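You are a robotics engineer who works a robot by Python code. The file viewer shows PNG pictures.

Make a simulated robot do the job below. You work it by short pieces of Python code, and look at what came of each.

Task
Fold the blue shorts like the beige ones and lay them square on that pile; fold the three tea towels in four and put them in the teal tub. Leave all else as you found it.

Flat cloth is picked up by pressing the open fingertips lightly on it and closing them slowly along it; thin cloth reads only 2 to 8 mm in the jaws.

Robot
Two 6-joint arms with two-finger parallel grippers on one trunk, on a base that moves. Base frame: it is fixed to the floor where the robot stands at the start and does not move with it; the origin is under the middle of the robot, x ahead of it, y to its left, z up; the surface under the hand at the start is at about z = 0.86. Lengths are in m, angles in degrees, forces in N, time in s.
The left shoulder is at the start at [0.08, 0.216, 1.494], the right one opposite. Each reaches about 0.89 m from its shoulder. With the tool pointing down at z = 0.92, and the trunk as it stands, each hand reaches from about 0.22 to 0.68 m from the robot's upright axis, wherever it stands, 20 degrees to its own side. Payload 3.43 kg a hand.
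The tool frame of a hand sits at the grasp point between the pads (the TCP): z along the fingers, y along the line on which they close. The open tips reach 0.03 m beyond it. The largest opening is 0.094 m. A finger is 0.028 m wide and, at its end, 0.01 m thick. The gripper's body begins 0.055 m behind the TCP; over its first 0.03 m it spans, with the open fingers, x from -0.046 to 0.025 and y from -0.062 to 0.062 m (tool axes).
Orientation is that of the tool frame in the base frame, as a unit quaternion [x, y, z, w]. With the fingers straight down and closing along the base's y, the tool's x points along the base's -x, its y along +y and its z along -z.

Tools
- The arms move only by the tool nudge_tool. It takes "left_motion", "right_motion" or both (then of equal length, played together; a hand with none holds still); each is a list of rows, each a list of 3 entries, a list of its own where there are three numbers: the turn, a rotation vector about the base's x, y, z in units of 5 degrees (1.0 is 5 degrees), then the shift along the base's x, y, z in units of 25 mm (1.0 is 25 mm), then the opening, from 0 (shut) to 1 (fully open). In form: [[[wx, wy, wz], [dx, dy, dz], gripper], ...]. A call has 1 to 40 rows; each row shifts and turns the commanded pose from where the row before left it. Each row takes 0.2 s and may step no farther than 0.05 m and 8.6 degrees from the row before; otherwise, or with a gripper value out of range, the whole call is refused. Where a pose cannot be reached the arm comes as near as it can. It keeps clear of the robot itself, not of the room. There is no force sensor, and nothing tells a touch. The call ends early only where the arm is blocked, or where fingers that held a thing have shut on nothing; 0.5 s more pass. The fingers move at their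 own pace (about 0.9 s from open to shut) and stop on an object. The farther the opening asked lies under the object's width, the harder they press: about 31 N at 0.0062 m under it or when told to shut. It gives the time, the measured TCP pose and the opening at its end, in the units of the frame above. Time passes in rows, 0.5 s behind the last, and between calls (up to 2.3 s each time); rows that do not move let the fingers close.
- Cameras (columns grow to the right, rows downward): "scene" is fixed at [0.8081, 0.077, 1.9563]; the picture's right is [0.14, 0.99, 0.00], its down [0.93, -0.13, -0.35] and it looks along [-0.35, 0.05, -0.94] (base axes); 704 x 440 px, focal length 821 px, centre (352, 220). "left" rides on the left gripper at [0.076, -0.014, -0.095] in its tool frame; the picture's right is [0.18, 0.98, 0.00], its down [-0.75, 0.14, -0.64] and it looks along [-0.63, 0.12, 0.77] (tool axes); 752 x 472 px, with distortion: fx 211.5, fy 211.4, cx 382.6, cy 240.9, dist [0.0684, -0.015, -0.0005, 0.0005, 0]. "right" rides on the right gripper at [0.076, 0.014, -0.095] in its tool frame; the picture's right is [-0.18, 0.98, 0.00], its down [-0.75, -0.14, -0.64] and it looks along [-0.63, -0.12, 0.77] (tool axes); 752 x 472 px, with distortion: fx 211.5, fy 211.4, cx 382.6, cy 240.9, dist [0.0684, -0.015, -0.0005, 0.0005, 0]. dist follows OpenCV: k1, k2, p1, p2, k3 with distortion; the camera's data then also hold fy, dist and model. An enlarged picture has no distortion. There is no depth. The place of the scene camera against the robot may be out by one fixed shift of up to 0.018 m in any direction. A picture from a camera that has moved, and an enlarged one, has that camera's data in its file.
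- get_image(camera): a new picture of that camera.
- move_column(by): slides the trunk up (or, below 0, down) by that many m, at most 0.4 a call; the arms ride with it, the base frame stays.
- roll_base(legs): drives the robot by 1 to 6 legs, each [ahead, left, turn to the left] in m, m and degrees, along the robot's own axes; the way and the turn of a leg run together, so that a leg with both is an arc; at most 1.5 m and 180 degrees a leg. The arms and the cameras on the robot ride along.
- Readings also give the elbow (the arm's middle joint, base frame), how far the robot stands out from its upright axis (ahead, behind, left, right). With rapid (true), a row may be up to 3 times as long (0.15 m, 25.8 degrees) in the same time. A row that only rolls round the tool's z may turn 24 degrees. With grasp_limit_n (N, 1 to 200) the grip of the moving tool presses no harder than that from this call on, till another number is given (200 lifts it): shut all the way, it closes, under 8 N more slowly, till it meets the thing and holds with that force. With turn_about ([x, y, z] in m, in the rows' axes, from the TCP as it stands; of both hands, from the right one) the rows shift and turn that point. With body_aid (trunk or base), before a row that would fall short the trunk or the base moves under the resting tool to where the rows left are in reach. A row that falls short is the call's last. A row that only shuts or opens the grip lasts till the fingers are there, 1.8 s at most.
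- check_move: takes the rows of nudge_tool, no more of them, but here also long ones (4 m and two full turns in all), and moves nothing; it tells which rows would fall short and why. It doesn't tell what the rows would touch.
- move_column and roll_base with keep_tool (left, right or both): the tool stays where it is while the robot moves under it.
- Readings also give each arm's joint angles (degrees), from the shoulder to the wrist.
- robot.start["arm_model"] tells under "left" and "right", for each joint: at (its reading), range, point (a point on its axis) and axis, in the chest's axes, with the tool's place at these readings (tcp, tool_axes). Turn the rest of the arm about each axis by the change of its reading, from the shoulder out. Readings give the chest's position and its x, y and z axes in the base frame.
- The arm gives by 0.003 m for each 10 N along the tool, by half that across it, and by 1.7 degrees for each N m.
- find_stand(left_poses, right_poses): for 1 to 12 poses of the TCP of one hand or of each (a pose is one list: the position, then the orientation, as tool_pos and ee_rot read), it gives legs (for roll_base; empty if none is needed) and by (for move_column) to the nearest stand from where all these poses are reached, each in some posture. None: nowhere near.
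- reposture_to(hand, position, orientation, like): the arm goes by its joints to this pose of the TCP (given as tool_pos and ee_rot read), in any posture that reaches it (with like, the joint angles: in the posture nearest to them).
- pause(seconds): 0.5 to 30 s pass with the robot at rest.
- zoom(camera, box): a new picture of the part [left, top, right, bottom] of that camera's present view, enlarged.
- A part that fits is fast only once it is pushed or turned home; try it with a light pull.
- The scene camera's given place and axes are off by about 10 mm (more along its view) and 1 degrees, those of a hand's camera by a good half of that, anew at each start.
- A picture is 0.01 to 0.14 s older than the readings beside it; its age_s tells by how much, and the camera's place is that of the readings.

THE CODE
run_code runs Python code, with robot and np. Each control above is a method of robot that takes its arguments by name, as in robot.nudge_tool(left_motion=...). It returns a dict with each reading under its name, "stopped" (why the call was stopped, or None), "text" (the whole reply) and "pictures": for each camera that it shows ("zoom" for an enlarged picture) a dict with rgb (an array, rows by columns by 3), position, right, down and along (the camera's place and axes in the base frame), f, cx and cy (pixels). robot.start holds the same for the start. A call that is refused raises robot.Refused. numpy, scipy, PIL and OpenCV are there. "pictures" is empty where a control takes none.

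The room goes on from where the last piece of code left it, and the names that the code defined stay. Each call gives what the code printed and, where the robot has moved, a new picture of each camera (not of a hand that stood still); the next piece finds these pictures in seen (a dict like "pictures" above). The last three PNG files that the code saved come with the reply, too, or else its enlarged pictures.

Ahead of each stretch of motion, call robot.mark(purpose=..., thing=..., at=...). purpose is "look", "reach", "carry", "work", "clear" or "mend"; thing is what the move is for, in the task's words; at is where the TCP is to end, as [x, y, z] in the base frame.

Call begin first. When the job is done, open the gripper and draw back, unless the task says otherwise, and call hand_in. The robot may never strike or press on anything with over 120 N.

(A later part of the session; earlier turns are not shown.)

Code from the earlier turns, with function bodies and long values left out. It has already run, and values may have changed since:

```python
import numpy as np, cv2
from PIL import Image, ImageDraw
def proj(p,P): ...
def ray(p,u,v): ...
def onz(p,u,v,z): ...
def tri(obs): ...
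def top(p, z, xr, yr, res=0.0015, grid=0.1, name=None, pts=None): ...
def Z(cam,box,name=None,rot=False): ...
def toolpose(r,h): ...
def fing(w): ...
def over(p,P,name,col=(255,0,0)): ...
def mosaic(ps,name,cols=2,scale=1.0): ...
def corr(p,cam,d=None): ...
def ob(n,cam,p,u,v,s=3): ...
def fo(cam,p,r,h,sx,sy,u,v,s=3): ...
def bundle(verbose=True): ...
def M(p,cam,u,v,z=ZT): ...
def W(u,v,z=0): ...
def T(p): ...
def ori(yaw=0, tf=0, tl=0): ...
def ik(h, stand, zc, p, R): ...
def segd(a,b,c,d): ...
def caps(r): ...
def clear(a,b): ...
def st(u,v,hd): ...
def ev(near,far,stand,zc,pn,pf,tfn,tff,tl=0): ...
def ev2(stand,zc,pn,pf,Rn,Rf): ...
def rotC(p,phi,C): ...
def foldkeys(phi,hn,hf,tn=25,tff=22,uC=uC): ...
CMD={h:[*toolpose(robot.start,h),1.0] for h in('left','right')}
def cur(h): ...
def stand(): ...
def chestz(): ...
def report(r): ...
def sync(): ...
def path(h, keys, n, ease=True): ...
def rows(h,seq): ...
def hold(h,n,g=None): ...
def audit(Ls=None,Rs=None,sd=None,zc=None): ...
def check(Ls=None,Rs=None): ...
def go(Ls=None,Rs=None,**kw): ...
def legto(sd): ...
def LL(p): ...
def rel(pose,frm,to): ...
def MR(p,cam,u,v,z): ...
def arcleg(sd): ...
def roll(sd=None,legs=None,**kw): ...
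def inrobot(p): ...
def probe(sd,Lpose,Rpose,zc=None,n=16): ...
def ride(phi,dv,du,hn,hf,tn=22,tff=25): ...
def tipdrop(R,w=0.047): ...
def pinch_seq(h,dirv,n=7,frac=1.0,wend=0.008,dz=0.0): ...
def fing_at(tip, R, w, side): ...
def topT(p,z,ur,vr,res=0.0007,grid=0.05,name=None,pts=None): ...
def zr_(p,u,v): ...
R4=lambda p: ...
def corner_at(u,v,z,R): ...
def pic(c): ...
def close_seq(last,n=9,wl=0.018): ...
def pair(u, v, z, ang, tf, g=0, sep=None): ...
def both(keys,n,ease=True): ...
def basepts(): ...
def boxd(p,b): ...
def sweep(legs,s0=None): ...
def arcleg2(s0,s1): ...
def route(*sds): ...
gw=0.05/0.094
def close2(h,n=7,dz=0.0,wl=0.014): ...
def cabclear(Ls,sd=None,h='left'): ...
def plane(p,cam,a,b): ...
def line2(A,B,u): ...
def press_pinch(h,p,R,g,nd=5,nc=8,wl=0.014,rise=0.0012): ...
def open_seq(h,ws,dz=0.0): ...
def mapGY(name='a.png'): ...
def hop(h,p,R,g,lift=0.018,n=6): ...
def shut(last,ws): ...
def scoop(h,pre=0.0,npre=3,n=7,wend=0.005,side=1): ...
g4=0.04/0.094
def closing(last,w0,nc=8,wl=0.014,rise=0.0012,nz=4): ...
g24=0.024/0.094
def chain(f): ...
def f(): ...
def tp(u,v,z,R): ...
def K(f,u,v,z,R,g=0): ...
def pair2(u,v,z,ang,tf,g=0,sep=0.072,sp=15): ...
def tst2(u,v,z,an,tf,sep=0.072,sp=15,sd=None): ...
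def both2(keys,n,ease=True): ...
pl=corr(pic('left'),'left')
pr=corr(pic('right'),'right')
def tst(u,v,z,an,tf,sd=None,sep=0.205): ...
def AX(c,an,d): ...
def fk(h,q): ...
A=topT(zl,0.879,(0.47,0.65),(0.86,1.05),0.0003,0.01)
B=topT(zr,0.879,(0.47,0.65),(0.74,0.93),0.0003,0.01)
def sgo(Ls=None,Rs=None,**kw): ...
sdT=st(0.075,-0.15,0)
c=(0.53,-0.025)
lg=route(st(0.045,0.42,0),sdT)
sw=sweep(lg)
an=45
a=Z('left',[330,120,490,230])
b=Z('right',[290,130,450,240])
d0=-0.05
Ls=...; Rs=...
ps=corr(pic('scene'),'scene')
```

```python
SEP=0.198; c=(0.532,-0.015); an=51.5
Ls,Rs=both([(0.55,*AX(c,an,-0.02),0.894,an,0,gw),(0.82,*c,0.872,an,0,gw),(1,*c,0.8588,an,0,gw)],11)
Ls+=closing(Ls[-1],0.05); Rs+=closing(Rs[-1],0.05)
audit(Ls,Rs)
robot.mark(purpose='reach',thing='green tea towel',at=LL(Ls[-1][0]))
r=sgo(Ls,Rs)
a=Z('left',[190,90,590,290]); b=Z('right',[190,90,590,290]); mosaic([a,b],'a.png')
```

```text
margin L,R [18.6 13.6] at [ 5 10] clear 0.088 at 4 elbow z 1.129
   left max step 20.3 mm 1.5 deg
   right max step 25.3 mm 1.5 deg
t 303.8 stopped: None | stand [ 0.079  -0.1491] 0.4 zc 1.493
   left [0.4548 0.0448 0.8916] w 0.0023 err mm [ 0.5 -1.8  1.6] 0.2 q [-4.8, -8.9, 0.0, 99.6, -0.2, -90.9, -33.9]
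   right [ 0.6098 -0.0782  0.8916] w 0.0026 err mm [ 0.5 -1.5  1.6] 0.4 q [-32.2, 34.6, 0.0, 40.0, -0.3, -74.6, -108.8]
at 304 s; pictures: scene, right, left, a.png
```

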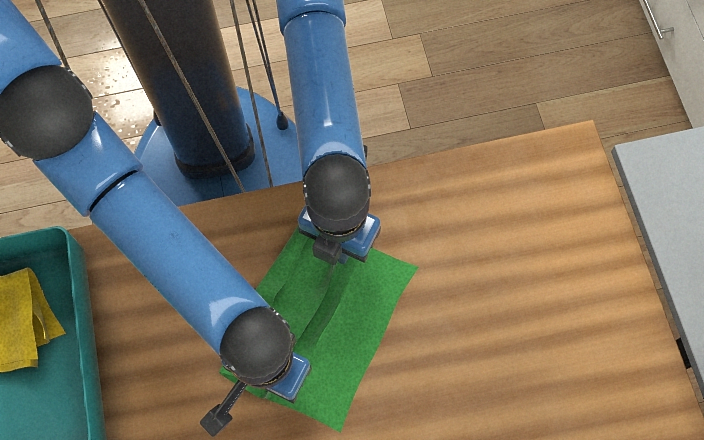

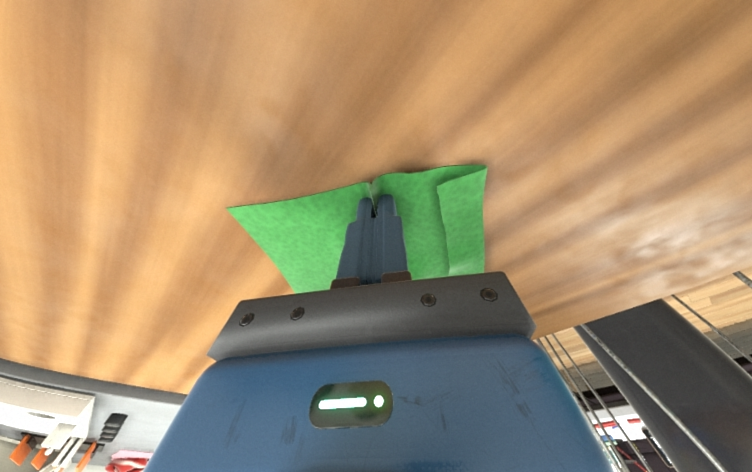

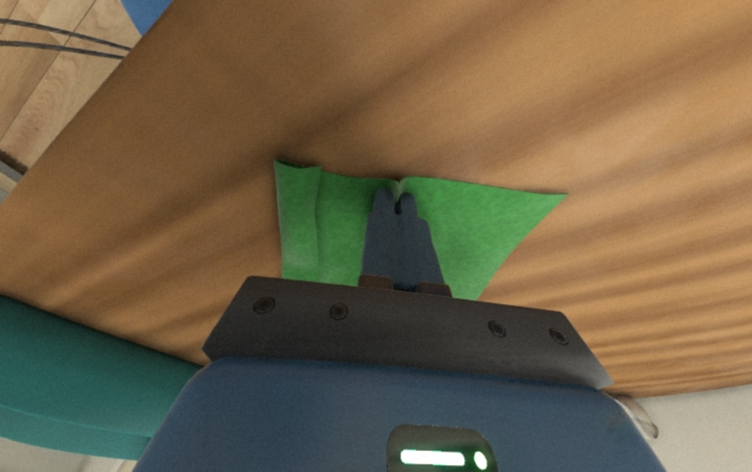

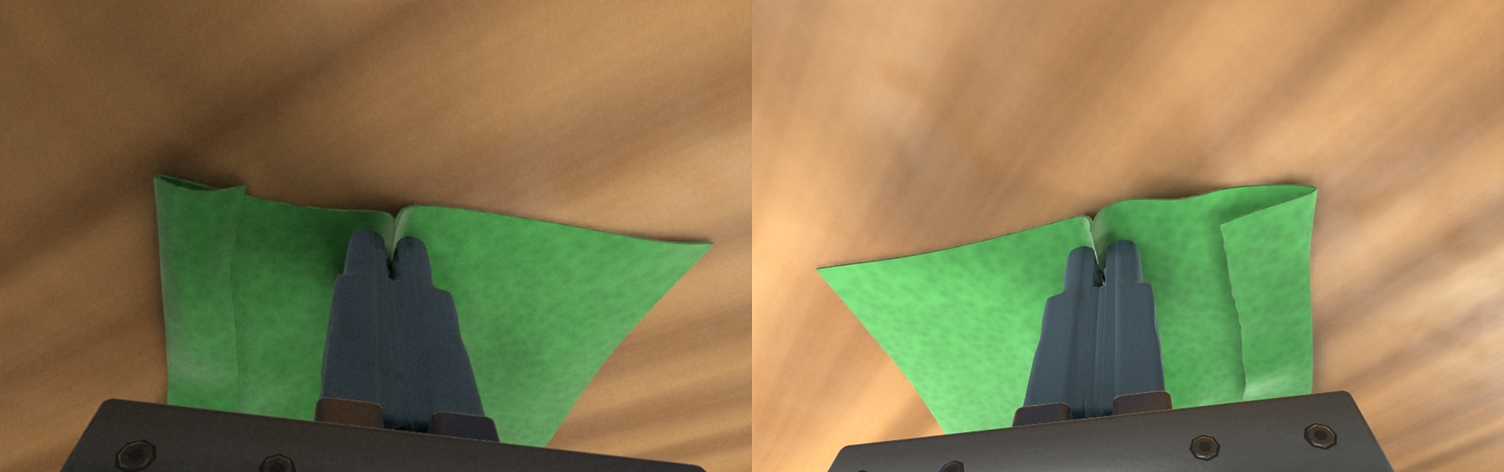

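```python
Ls,Rs=both([(0.55,*AX(c,an,0.015),0.95,an,1),(1,*AX(c,an,0.06),0.99,an,6)],11)
audit(Ls,Rs)
robot.mark(purpose='work',thing='green tea towel',at=LL(Ls[-1][0]))
r=sgo(Ls,Rs)
a=Z('left',[260,70,540,246]); b=Z('right',[240,70,520,246]); mosaic([a,b],'a.png')
```

```text
margin L,R [ 5.  18.7] at [9 0] clear 0.089 at 4 elbow z 1.129
   left max step 17.5 mm 1.2 deg
   right max step 17.5 mm 1.2 deg
t 306.4 stopped: None | stand [ 0.079  -0.1491] 0.4 zc 1.493
   left [0.4906 0.0906 1.0196] w 0.0023 err mm [ 0.7 -0.5 -0.2] 0.4 q [0.7, -3.6, 0.0, 117.5, -5.1, -110.2, -41.4]
   right [ 0.6453 -0.0335  1.02  ] w 0.0023 err mm [ 0.6 -1.4  0.2] 0.4 q [-33.3, 36.9, 0.0, 59.5, 1.9, -91.0, -107.7]
at 308 s; pictures: scene, right, left, a.png
```

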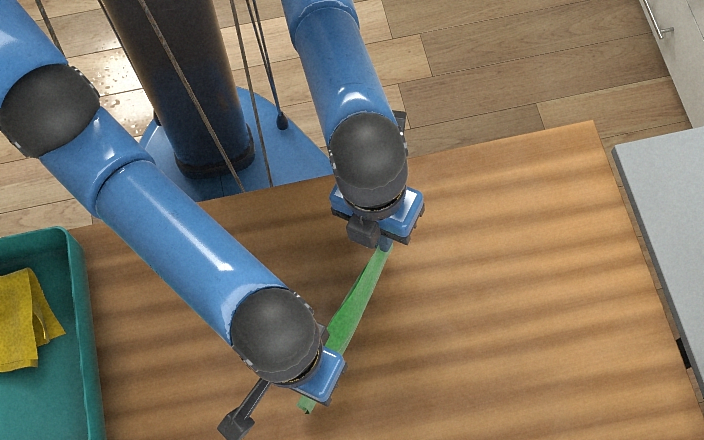

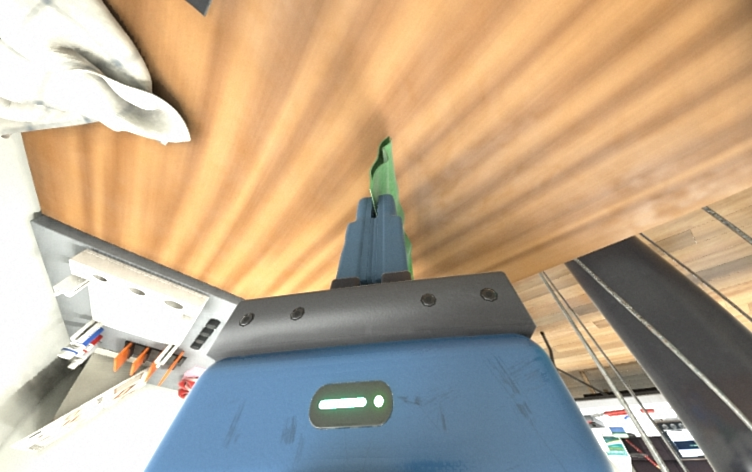

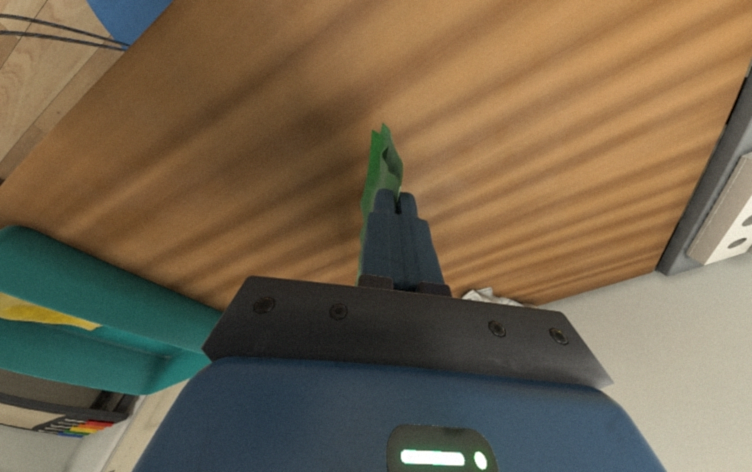

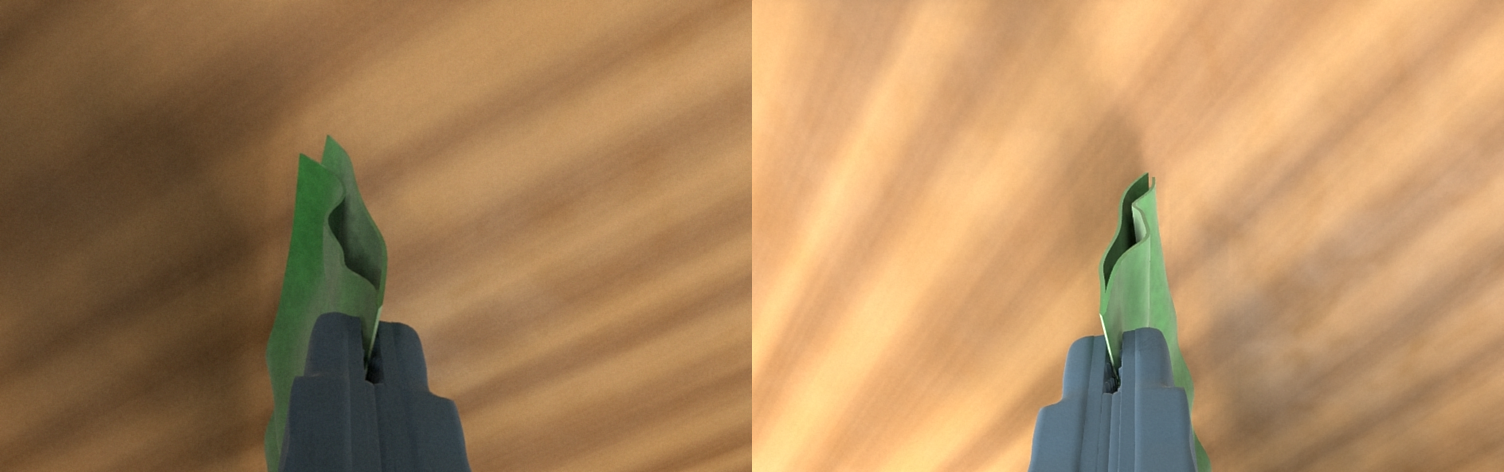

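```python
Ls,Rs=both([(0.22,*AX(c,an,0.045),0.962,an,12),(0.62,*AX(c,an,-0.015),0.915,an,26),(1,*AX(c,an,-0.078),0.872,an,40)],16)
audit(Ls,Rs)
robot.mark(purpose='work',thing='green tea towel',at=LL(Ls[-1][0]))
r=sgo(Ls,Rs)
ps=corr(pic('scene'),'scene')
topT(ps,0.864,(0.33,0.73),(-0.25,0.20),0.0005,0.05,'a.png')
a=Z('left',[330,120,510,240]); b=Z('right',[270,130,450,250]); mosaic([a,b],'b.png')
```

```text
margin L,R [ 6.6 25.4] at [0 0] clear 0.071 at 15 elbow z 1.129
   left max step 17.4 mm 2.8 deg
   right max step 17.4 mm 2.8 deg
t 312.2 stopped: None | stand [ 0.079  -0.1491] 0.4 zc 1.493
   left [ 0.3936 -0.0309  0.8951] w 0.0023 err mm [-0.3 -1.4  0.1] 0.3 q [-52.9, -14.5, 0.0, 96.6, -38.4, -93.1, 16.0]
   right [ 0.5489 -0.1543  0.8956] w 0.0023 err mm [ 0.1 -1.5  0.6] 0.1 q [-18.9, -3.6, 0.0, 86.5, 26.3, -50.8, -133.3]
at 312 s; pictures: scene, right, left, a.png, b.png
```

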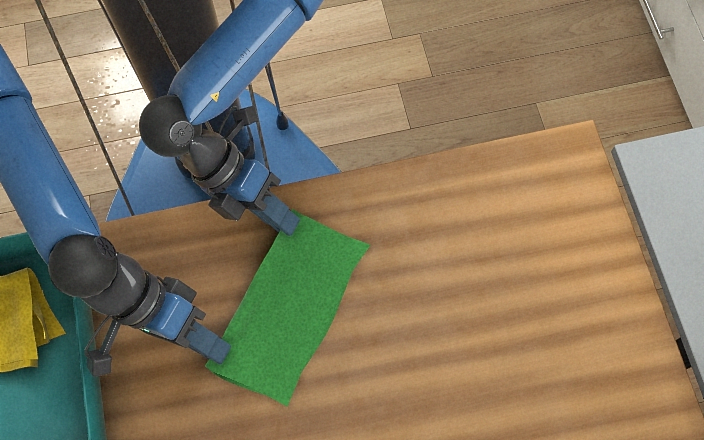

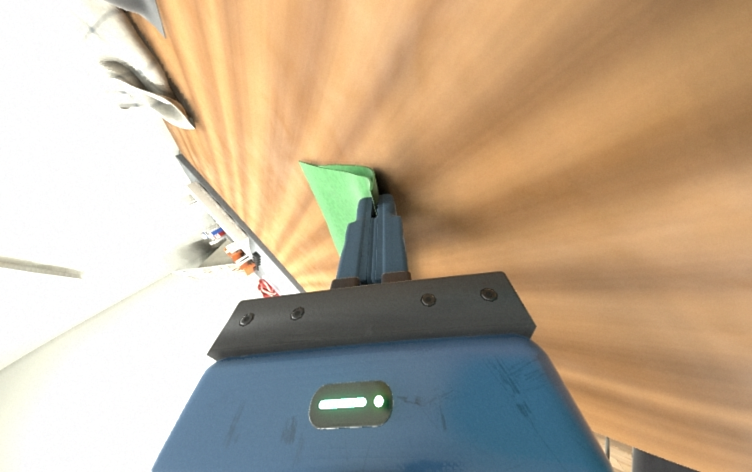

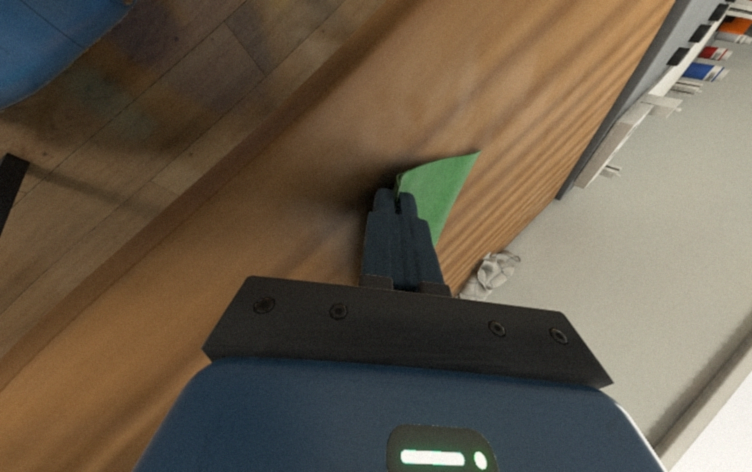

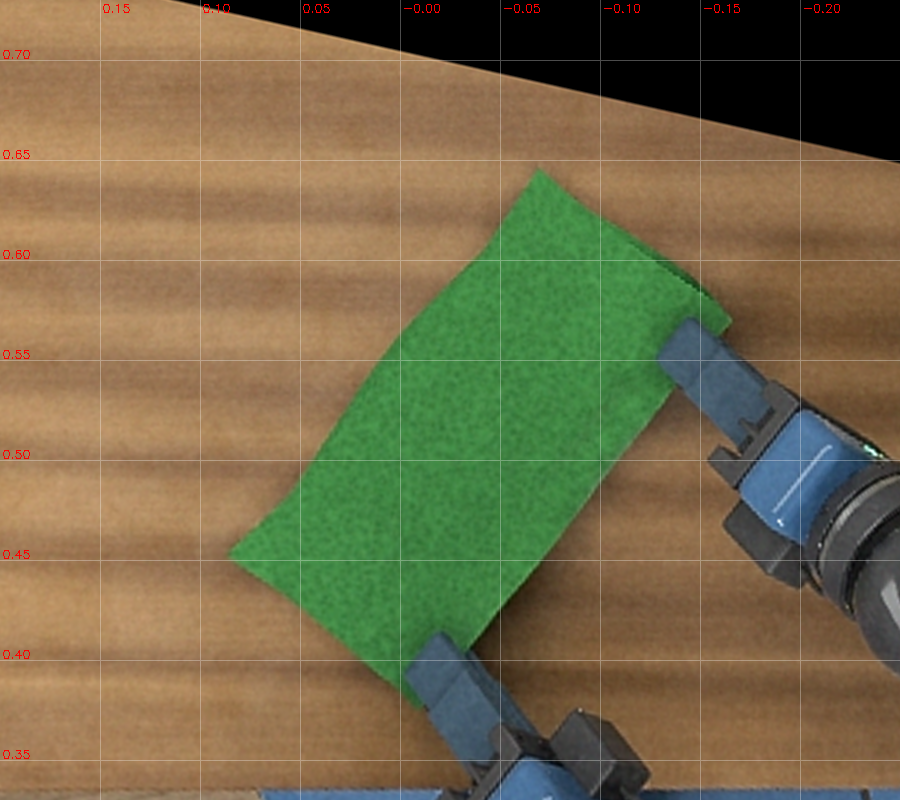

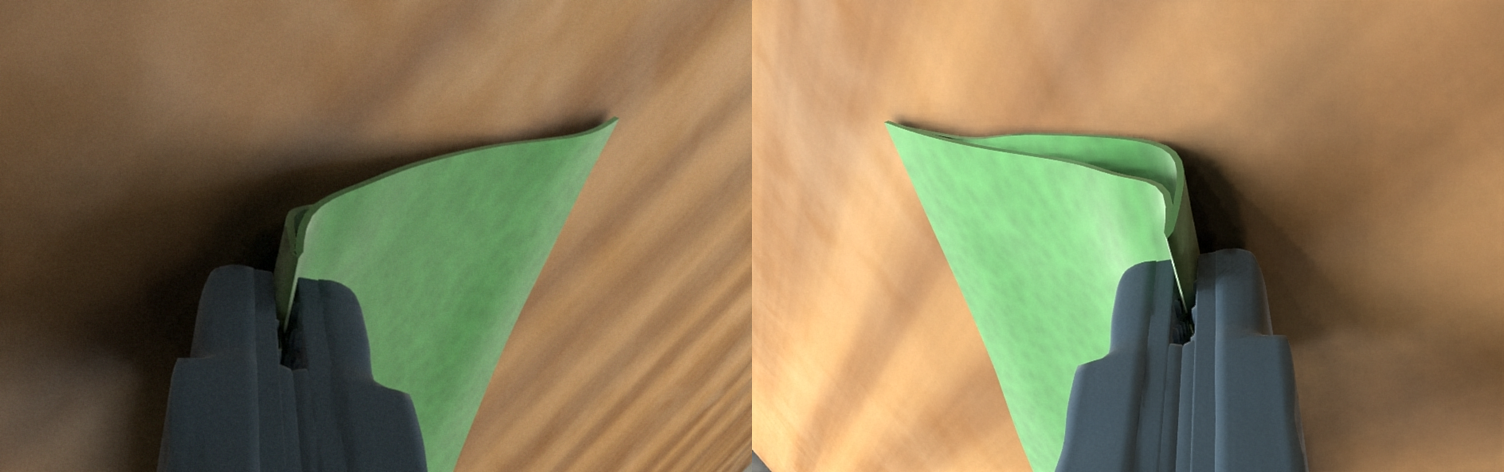

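```python
c2=(0.511,-0.037); a2=an-90; g7=0.066/0.094
L1_,R1_=both([(0.45,*AX(c,an,-0.082),0.875,an,40,g24),(0.8,*AX(c,an,-0.103),0.880,an,37,g24),(1,*AX(c,an,-0.108),0.895,an,30,g24)],7,False)
def f():
    CMD['left']=list(L1_[-1]); CMD['right']=list(R1_[-1])
    L2_,R2_=both2([(0.3,0.48,-0.08,0.925,30,12,gw,0.19,3),(0.7,0.505,-0.045,0.925,-18,2,g7,0.15,10),(1,*c2,0.91,a2,0,g7,0.11,13)],18)
    return L1_+L2_,R1_+R2_
Ls,Rs=chain(f)
audit(Ls,Rs)
robot.mark(purpose='reach',thing='green tea towel',at=LL(Ls[-1][0]))
r=sgo(Ls,Rs)
ps=corr(pic('scene'),'scene')
topT(ps,0.864,(0.35,0.68),(-0.20,0.12),0.0004,0.02,'a.png')
pl=corr(pic('left'),'left'); pr=corr(pic('right'),'right')
A=topT(pl,0.864,(0.35,0.68),(-0.20,0.12),0.00045,0.02); B=topT(pr,0.864,(0.35,0.68),(-0.20,0.12),0.00045,0.02)
Image.fromarray(np.hstack([A,B])).save('b.png')
```

```text
margin L,R [11.4 22.6] at [21 16] clear 0.059 at 24 elbow z 1.129
   left max step 22.5 mm 9.8 deg
   right max step 14.1 mm 9.5 deg
Traceback (most recent call last):
  File "code135", line 10, in <module>
    r=sgo(Ls,Rs)
  File "code125", line 7, in sgo
    return go(Ls,Rs,**kw)
  File "code17", line 69, in go
    r=robot.nudge_tool(**kw)
Refused: row 15 steps farther than a row can; nothing moved
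at 312 s; pictures: scene
```

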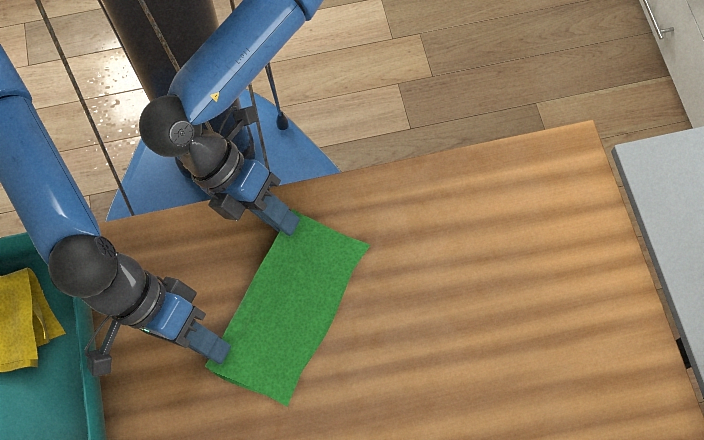

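```python
def f():
    CMD['left']=list(L1_[-1]); CMD['right']=list(R1_[-1])
    L2_,R2_=both2([(0.3,0.48,-0.08,0.925,30,12,gw,0.19,3),(0.72,0.505,-0.045,0.925,-16,2,g7,0.15,10),(1,*c2,0.91,a2,0,g7,0.11,13)],20)
    return L1_+L2_,R1_+R2_
Ls,Rs=chain(f)
audit(Ls,Rs)
robot.mark(purpose='reach',thing='green tea towel',at=LL(Ls[-1][0]))
r=sgo(Ls,Rs)
ps=corr(pic('scene'),'scene')
topT(ps,0.864,(0.35,0.68),(-0.20,0.12),0.0004,0.02,'a.png')
pl=corr(pic('left'),'left'); pr=corr(pic('right'),'right')
A=topT(pl,0.864,(0.35,0.68),(-0.20,0.12),0.00045,0.02); B=topT(pr,0.864,(0.35,0.68),(-0.20,0.12),0.00045,0.02)
Image.fromarray(np.hstack([A,B])).save('b.png')
```

```text
margin L,R [11.6 22.5] at [24 17] clear 0.059 at 26 elbow z 1.129
   left max step 18.5 mm 7.8 deg
   right max step 14.1 mm 7.6 deg
t 318.5 stopped: None | stand [ 0.079  -0.1491] 0.4 zc 1.493
   left [0.5494 0.0103 0.9391] w 0.065 err mm [ 0.1 -1.  -0.1] 0.3 q [-3.2, 10.1, 0.0, 86.0, 10.7, -103.2, -123.7]
   right [ 0.4725 -0.086   0.9397] w 0.065 err mm [-0.  -0.7  0.5] 0.3 q [-40.1, 2.6, 0.0, 95.3, 2.7, -85.3, -11.0]
at 319 s; pictures: scene, right, left, a.png, b.png
```

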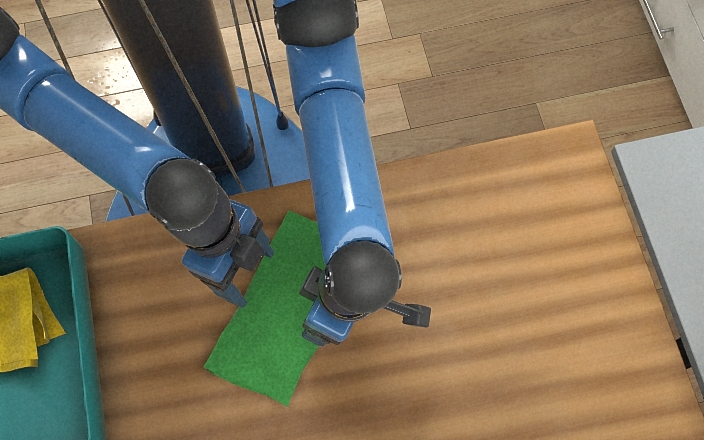

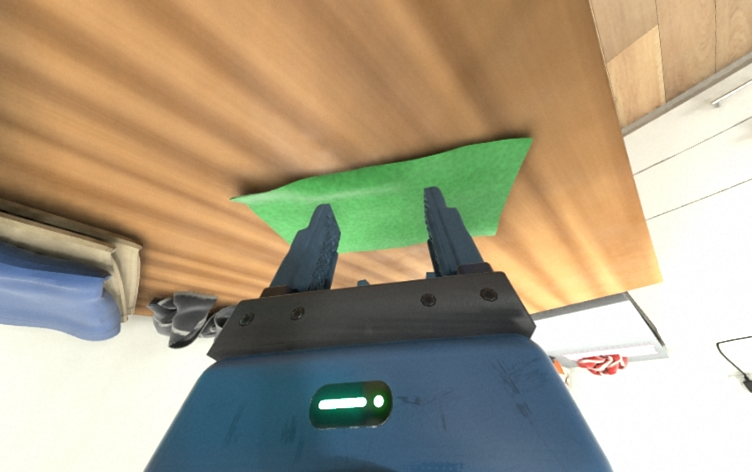

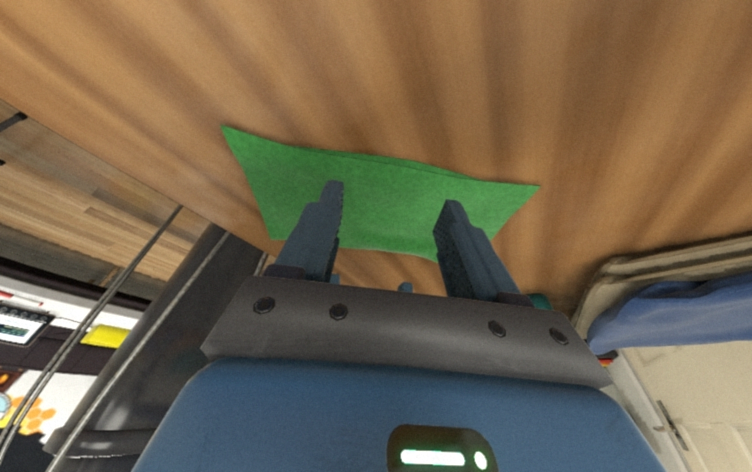

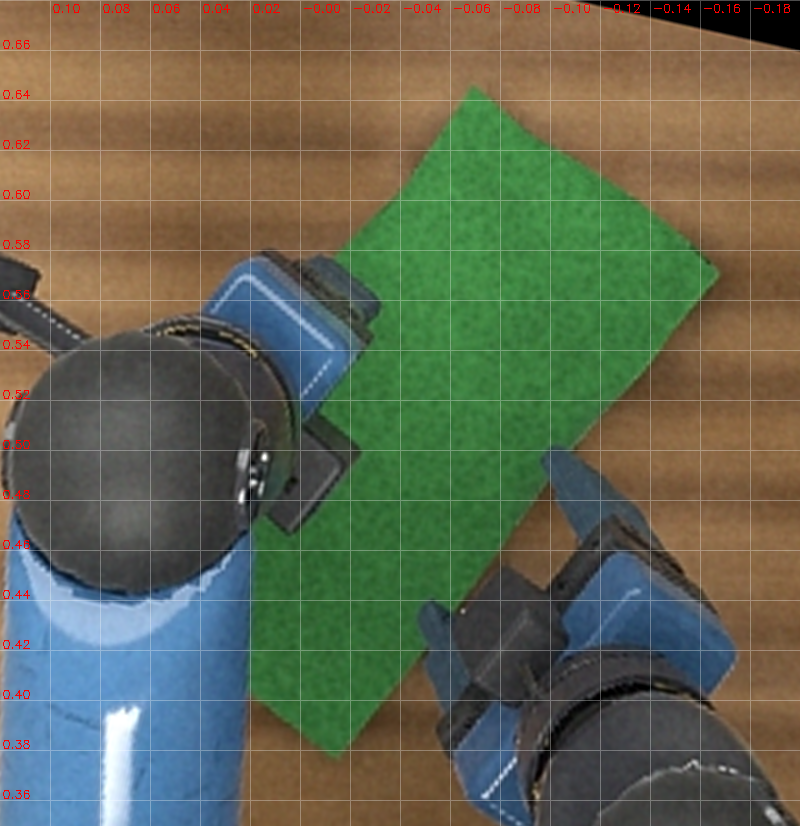

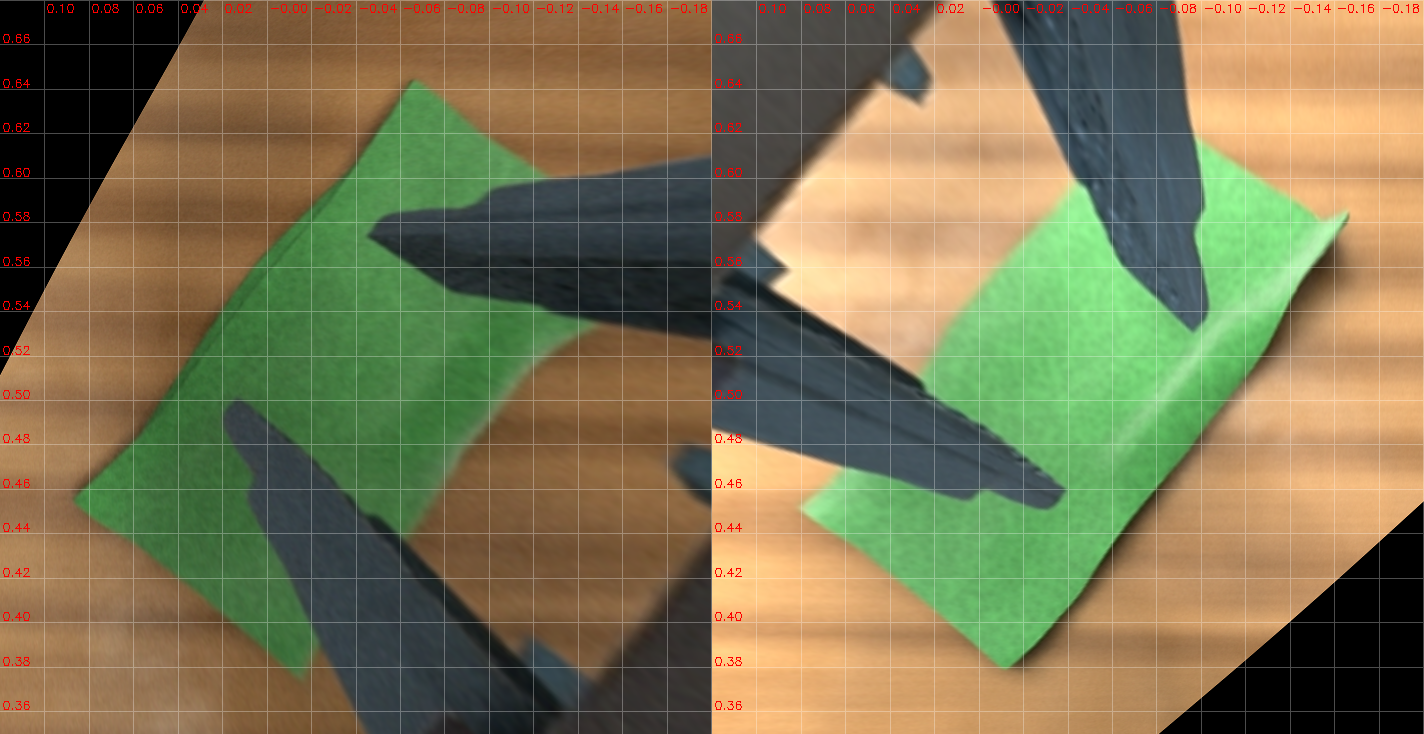

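```python
c2=(0.5135,-0.043); a2=-38.6
Ls,Rs=both2([(0.7,*c2,0.874,a2,0,g7,0.08,12),(1,*c2,0.8618,a2,0,g7,0.078,12)],7)
Ls+=closing(Ls[-1],0.066,nc=10,wl=0.016); Rs+=closing(Rs[-1],0.066,nc=10,wl=0.016)
audit(Ls,Rs)
robot.mark(purpose='reach',thing='green tea towel',at=LL(Ls[-1][0]))
r=sgo(Ls,Rs)
a=Z('left',[210,90,590,290]); b=Z('right',[190,90,570,290]); mosaic([a,b],'a.png')
ps=corr(pic('scene'),'scene')
topT(ps,0.864,(0.35,0.68),(-0.20,0.12),0.0004,0.02,'b.png')
```

```text
margin L,R [12.8 30.9] at [0 0] clear 0.026 at 6 elbow z 1.133
   left max step 10.1 mm 0.3 deg
   right max step 9.4 mm 0.3 deg
t 330.2 stopped: None | stand [ 0.079  -0.1491] 0.4 zc 1.493
   left [ 0.542  -0.0092  0.8948] w 0.0117 err mm [ 0.4 -1.6  2.5] 0.4 q [-6.3, 9.4, 0.0, 79.0, 10.1, -94.4, -122.2]
   right [ 0.4856 -0.0788  0.8948] w 0.0068 err mm [ 0.4 -0.4  2.5] 0.4 q [-39.9, 5.8, 0.0, 83.5, 2.2, -77.3, -11.7]
at 330 s; pictures: scene, right, left, a.png, b.png
```

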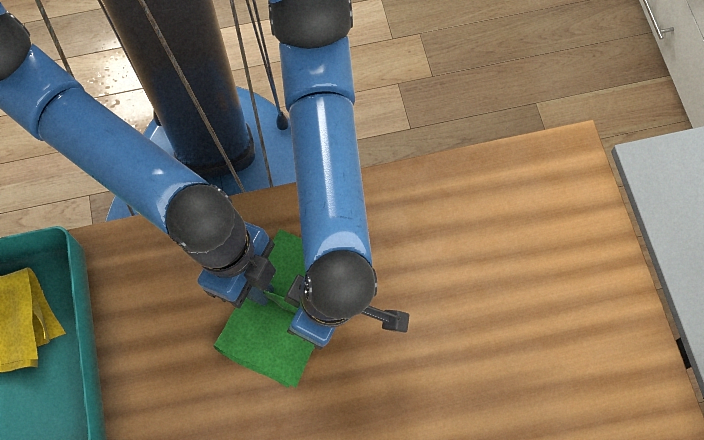

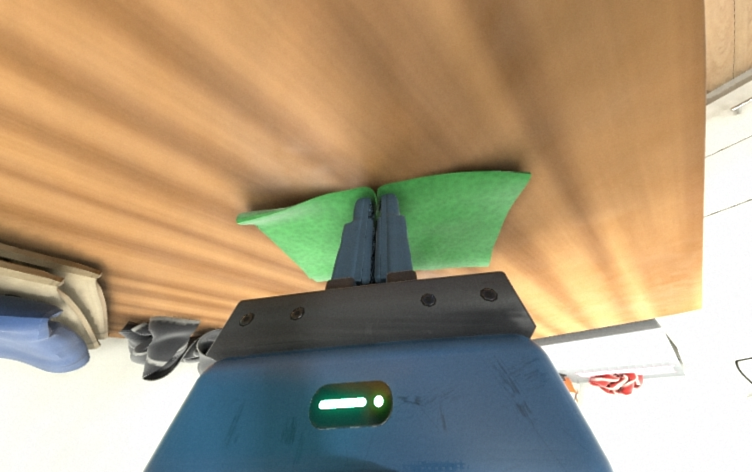

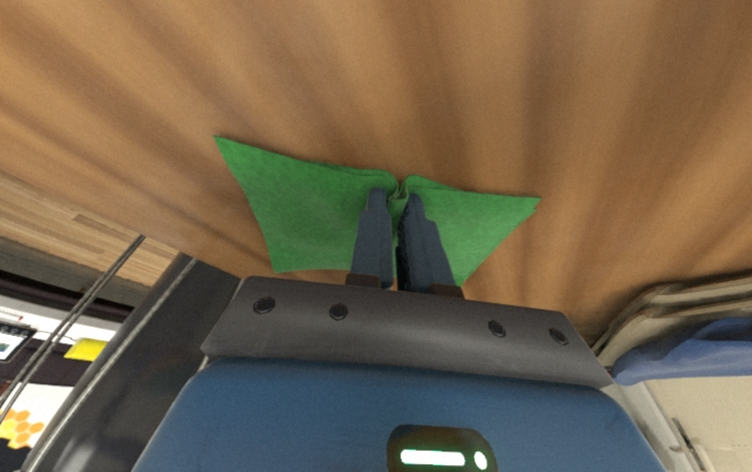

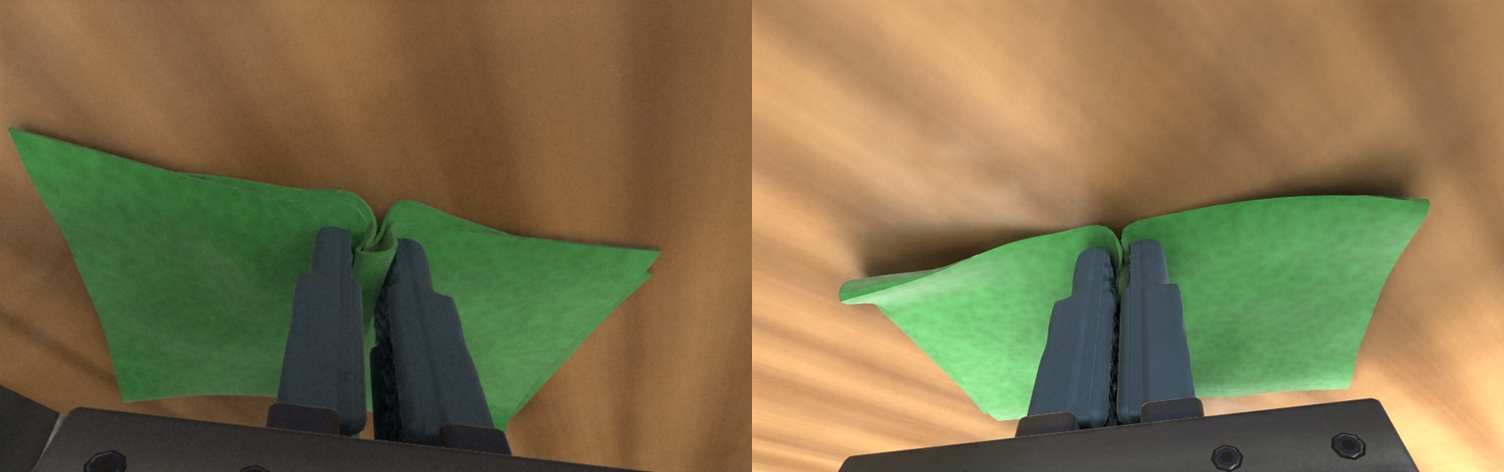

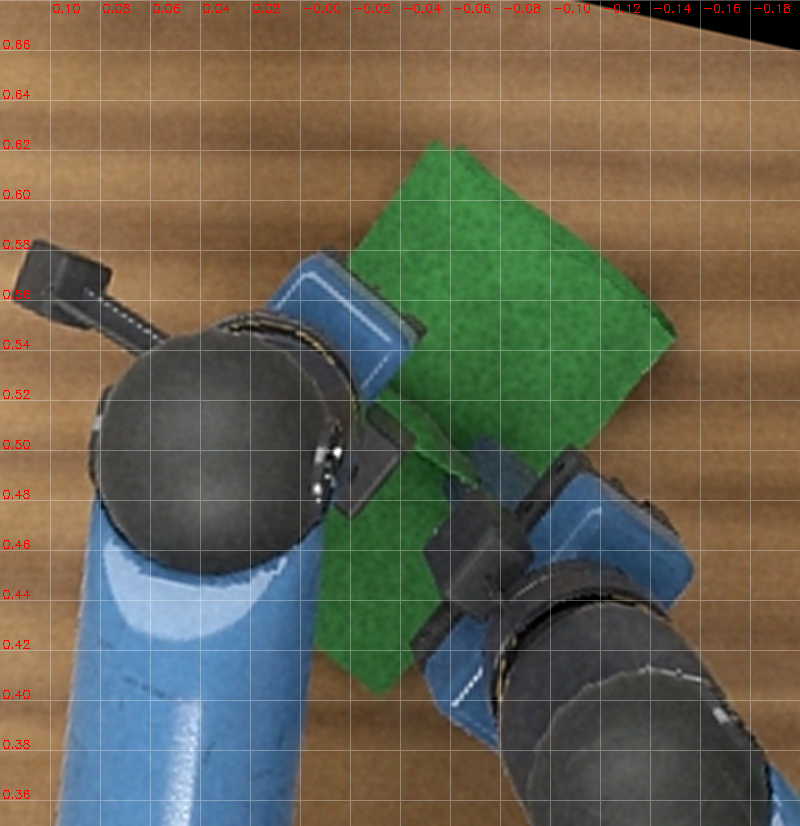

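```python
S2=(0,0.078,12)
Ls,Rs=both2([(0.25,0.52,-0.046,0.97,a2+2,3,*S2),(0.45,0.555,-0.11,1.05,-26,13,*S2),(0.72,0.60,-0.29,1.062,-8,16,*S2),(1,0.622,-0.413,1.03,0,16,*S2)],28)
audit(Ls,Rs)
robot.mark(purpose='carry',thing='green tea towel',at=LL(Ls[-1][0]))
r=sgo(Ls,Rs)
a=Z('left',[210,50,590,290]); b=Z('right',[190,50,570,290]); mosaic([a,b],'a.png')
```

```text
margin L,R [2.1 8.6] at [ 9 20] clear 0.026 at 10 elbow z 1.135
   left max step 33.5 mm 3.8 deg
   right max step 35.8 mm 3.8 deg
t 336.5 stopped: None | stand [ 0.079  -0.1491] 0.4 zc 1.493
   left [ 0.6137 -0.369   1.0588] w 0.0109 err mm [-0.1 -1.3  0.6] 0.4 q [-44.9, 36.3, 0.0, 65.5, -2.7, -82.4, -46.9]
   right [ 0.614  -0.4593  1.0587] w 0.0036 err mm [ 0.2 -1.1  0.5] 0.1 q [19.3, 13.4, 0.0, 102.0, 17.0, -103.6, -105.1]
at 337 s; pictures: scene, right, left, a.png
```

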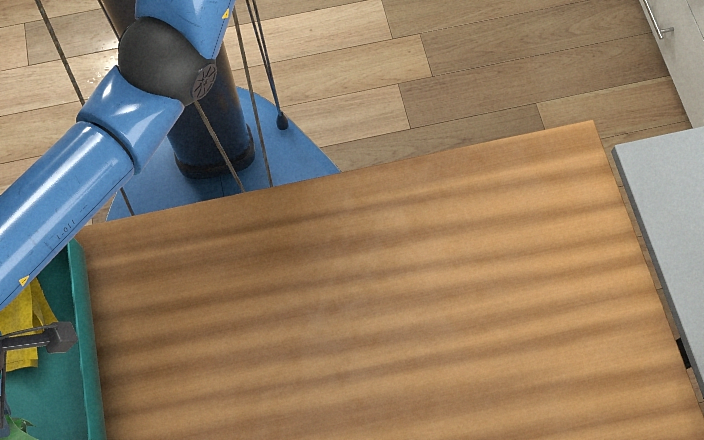

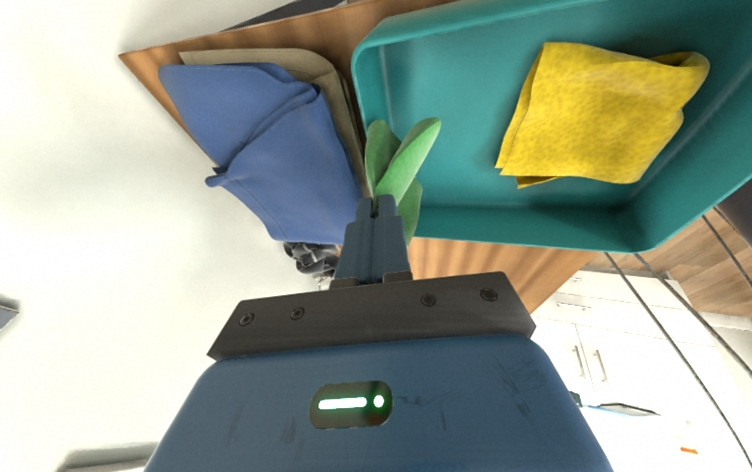

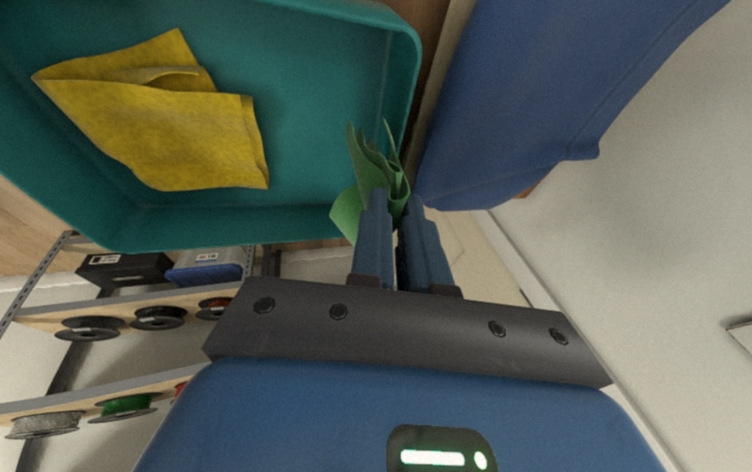

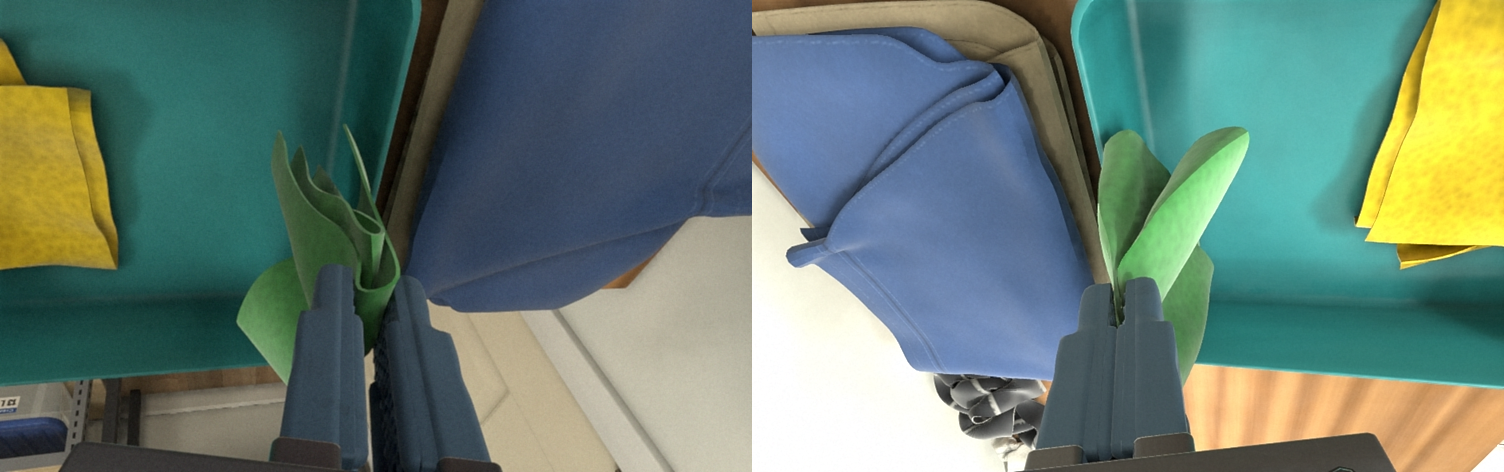

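```python
vt=-0.413
Ls,Rs=both2([(0.6,0.622,vt,0.98,0,32,*S2),(1,0.607,vt,0.953,0,36,*S2)],9)
audit(Ls,Rs)
robot.mark(purpose='carry',thing='green tea towel',at=LL(Ls[-1][0]))
r=sgo(Ls,Rs)
a=Z('left',[210,50,590,290]); b=Z('right',[190,50,570,290]); mosaic([a,b],'a.png')
```

```text
margin L,R [35.4 15.1] at [0 0] clear 0.026 at 5 elbow z 1.129
   left max step 11.8 mm 3.6 deg
   right max step 11.8 mm 3.6 deg
t 339.0 stopped: None | stand [ 0.079  -0.1491] 0.4 zc 1.493
   left [ 0.5898 -0.3694  0.9765] w 0.0109 err mm [ 0.2 -1.6 -0.2] 0.4 q [-51.8, 25.2, 0.0, 64.0, -22.5, -57.9, -35.3]
   right [ 0.5896 -0.46    0.9769] w 0.0036 err mm [ 0.  -1.8  0.2] 0.1 q [24.3, -2.3, 0.0, 100.8, 26.6, -71.4, -120.4]
at 339 s; pictures: scene, right, left, a.png
```

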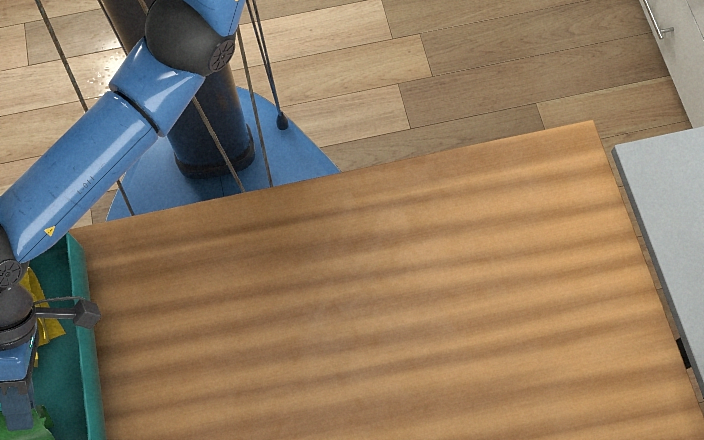

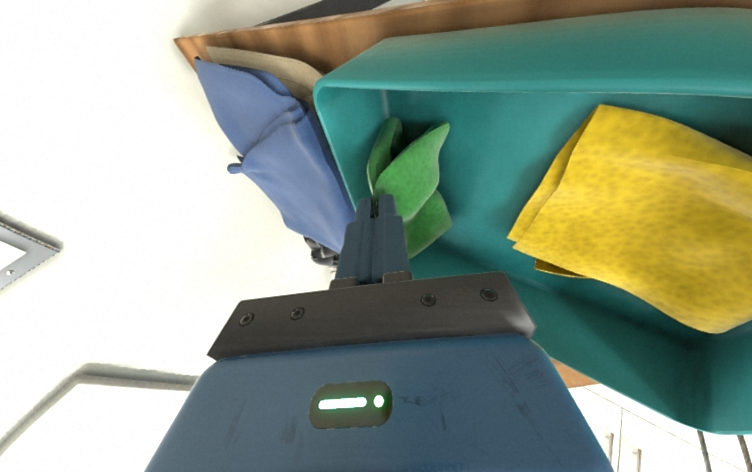

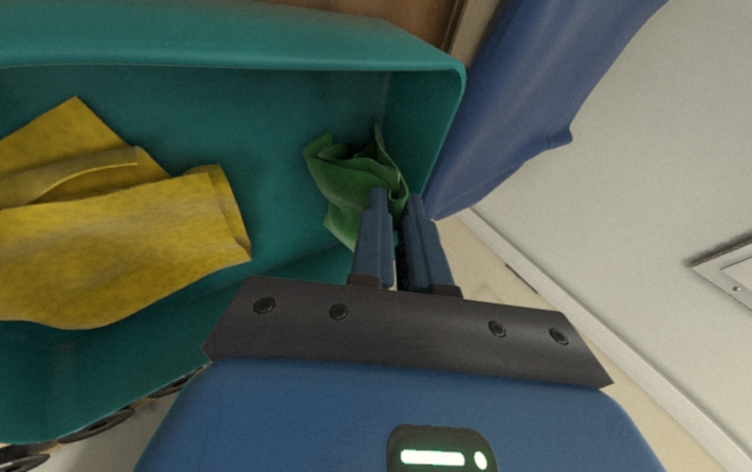

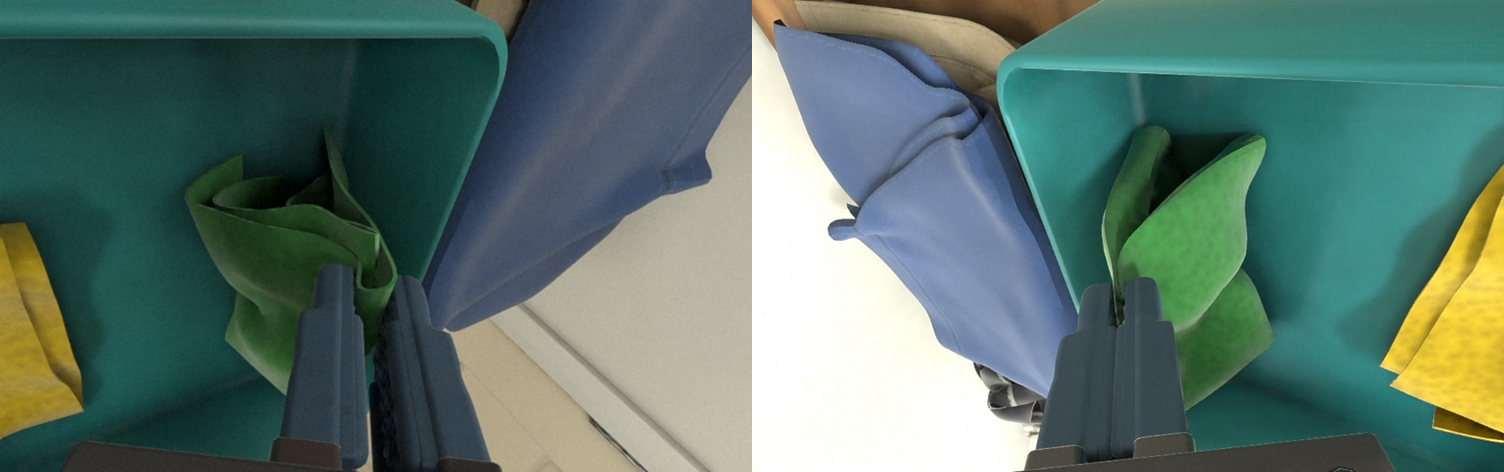

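```python
Ls,Rs=both2([(0.45,0.567,vt,0.937,0,36,*S2),(1,0.535,vt,0.889,0,36,*S2)],10)
audit(Ls,Rs)
robot.mark(purpose='carry',thing='green tea towel',at=LL(Ls[-1][0]))
r=sgo(Ls,Rs)
a=Z('left',[210,50,590,290]); b=Z('right',[190,50,570,290]); mosaic([a,b],'a.png')
```

```text
margin L,R [36.5 40. ] at [9 9] clear 0.026 at 0 elbow z 1.129
   left max step 12.3 mm 0.0 deg
   right max step 12.3 mm 0.0 deg
Traceback (most recent call last):
  File "code140", line 4, in <module>
    r=sgo(Ls,Rs)
  File "code125", line 6, in sgo
    if 'every row is in reach' not in t: raise RuntimeError(t[:600])
                                         ^^^^^^^^^^^^^^^^^^^^^^^^^^^
RuntimeError: left hand would fall short: row 7, 8, 9, 10 (row 7: the arm would meet the robot's body; short by 0.008 m and 0.0 degrees; no clear posture reaches the last pose from here; it does with the base -0.071 m ahead and -0.071 to the left; it does with the tool turned by [0.0, 15.0, -2.0] degrees about the base axes; with body_aid the robot looks for a place from which the rows are in reach)
at 339 s; pictures: scene
```

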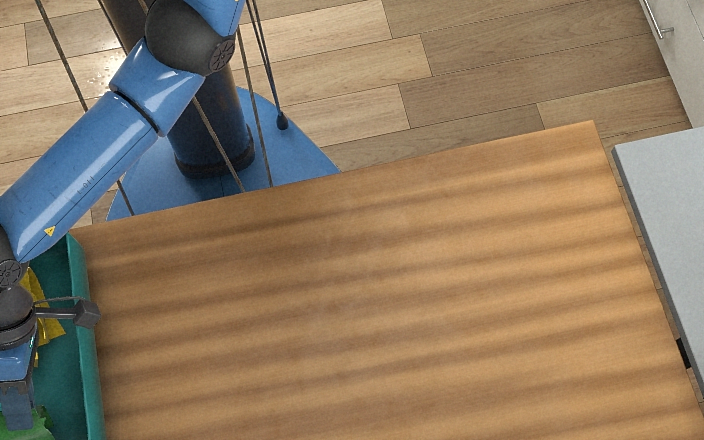

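```python
sdx=st(0.055,-0.225,0); print(sweep(route(sdx)),tst2(0.607,vt,0.953,0,36,0.078,12,sdx),tst2(0.535,vt,0.889,0,36,0.078,12,sdx))
keep={h:list(CMD[h]) for h in CMD}
robot.mark(purpose='carry',thing='green tea towel',at=LL(Ls[-1][0]))
r=roll(sdx,keep_tool='both')
Ls,Rs=both2([(0.45,0.567,vt,0.937,0,36,*S2),(1,0.535,vt,0.889,0,36,*S2)],10)
audit(Ls,Rs)
r=sgo(Ls,Rs)
a=Z('left',[210,50,590,290]); b=Z('right',[190,50,570,290]); mosaic([a,b],'a.png')
```

```text
{'legR': 0.083, 'legL': 0.216, 'cab': 0.885} (51.0, 46.4, 0.026) (49.3, 47.9, 0.026)
legs [[-0.024, -0.076, -0.4]]
t 341.4 stopped: None | stand [ 0.0565 -0.2232] -0.3 zc 1.4929
   left [ 0.5902 -0.3679  0.9769] w 0.0109 err mm [0. 0. 0.] 0.0 q [-43.2, 17.4, 0.0, 75.9, -16.5, -58.9, -46.5]
   right [ 0.5903 -0.4592  0.977 ] w 0.0036 err mm [0. 0. 0.] 0.0 q [10.6, -1.9, 0.0, 100.3, 20.3, -66.2, -107.4]
margin L,R [49.5 43. ] at [9 4] clear 0.026 at 6 elbow z 1.129
   left max step 12.3 mm 0.0 deg
   right max step 12.3 mm 0.1 deg
t 344.0 stopped: None | stand [ 0.0565 -0.2233] -0.3 zc 1.493
   left [ 0.5172 -0.3685  0.9129] w 0.0109 err mm [-0.5 -0.8  0.2] 0.2 q [-50.1, 10.2, 0.0, 74.2, -22.8, -52.9, -35.1]
   right [ 0.5172 -0.4592  0.9128] w 0.0036 err mm [-0.5 -1.   0.1] 0.2 q [13.0, -12.5, 0.0, 99.0, 23.8, -56.0, -115.1]
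at 344 s; pictures: scene, right, left, a.png
```

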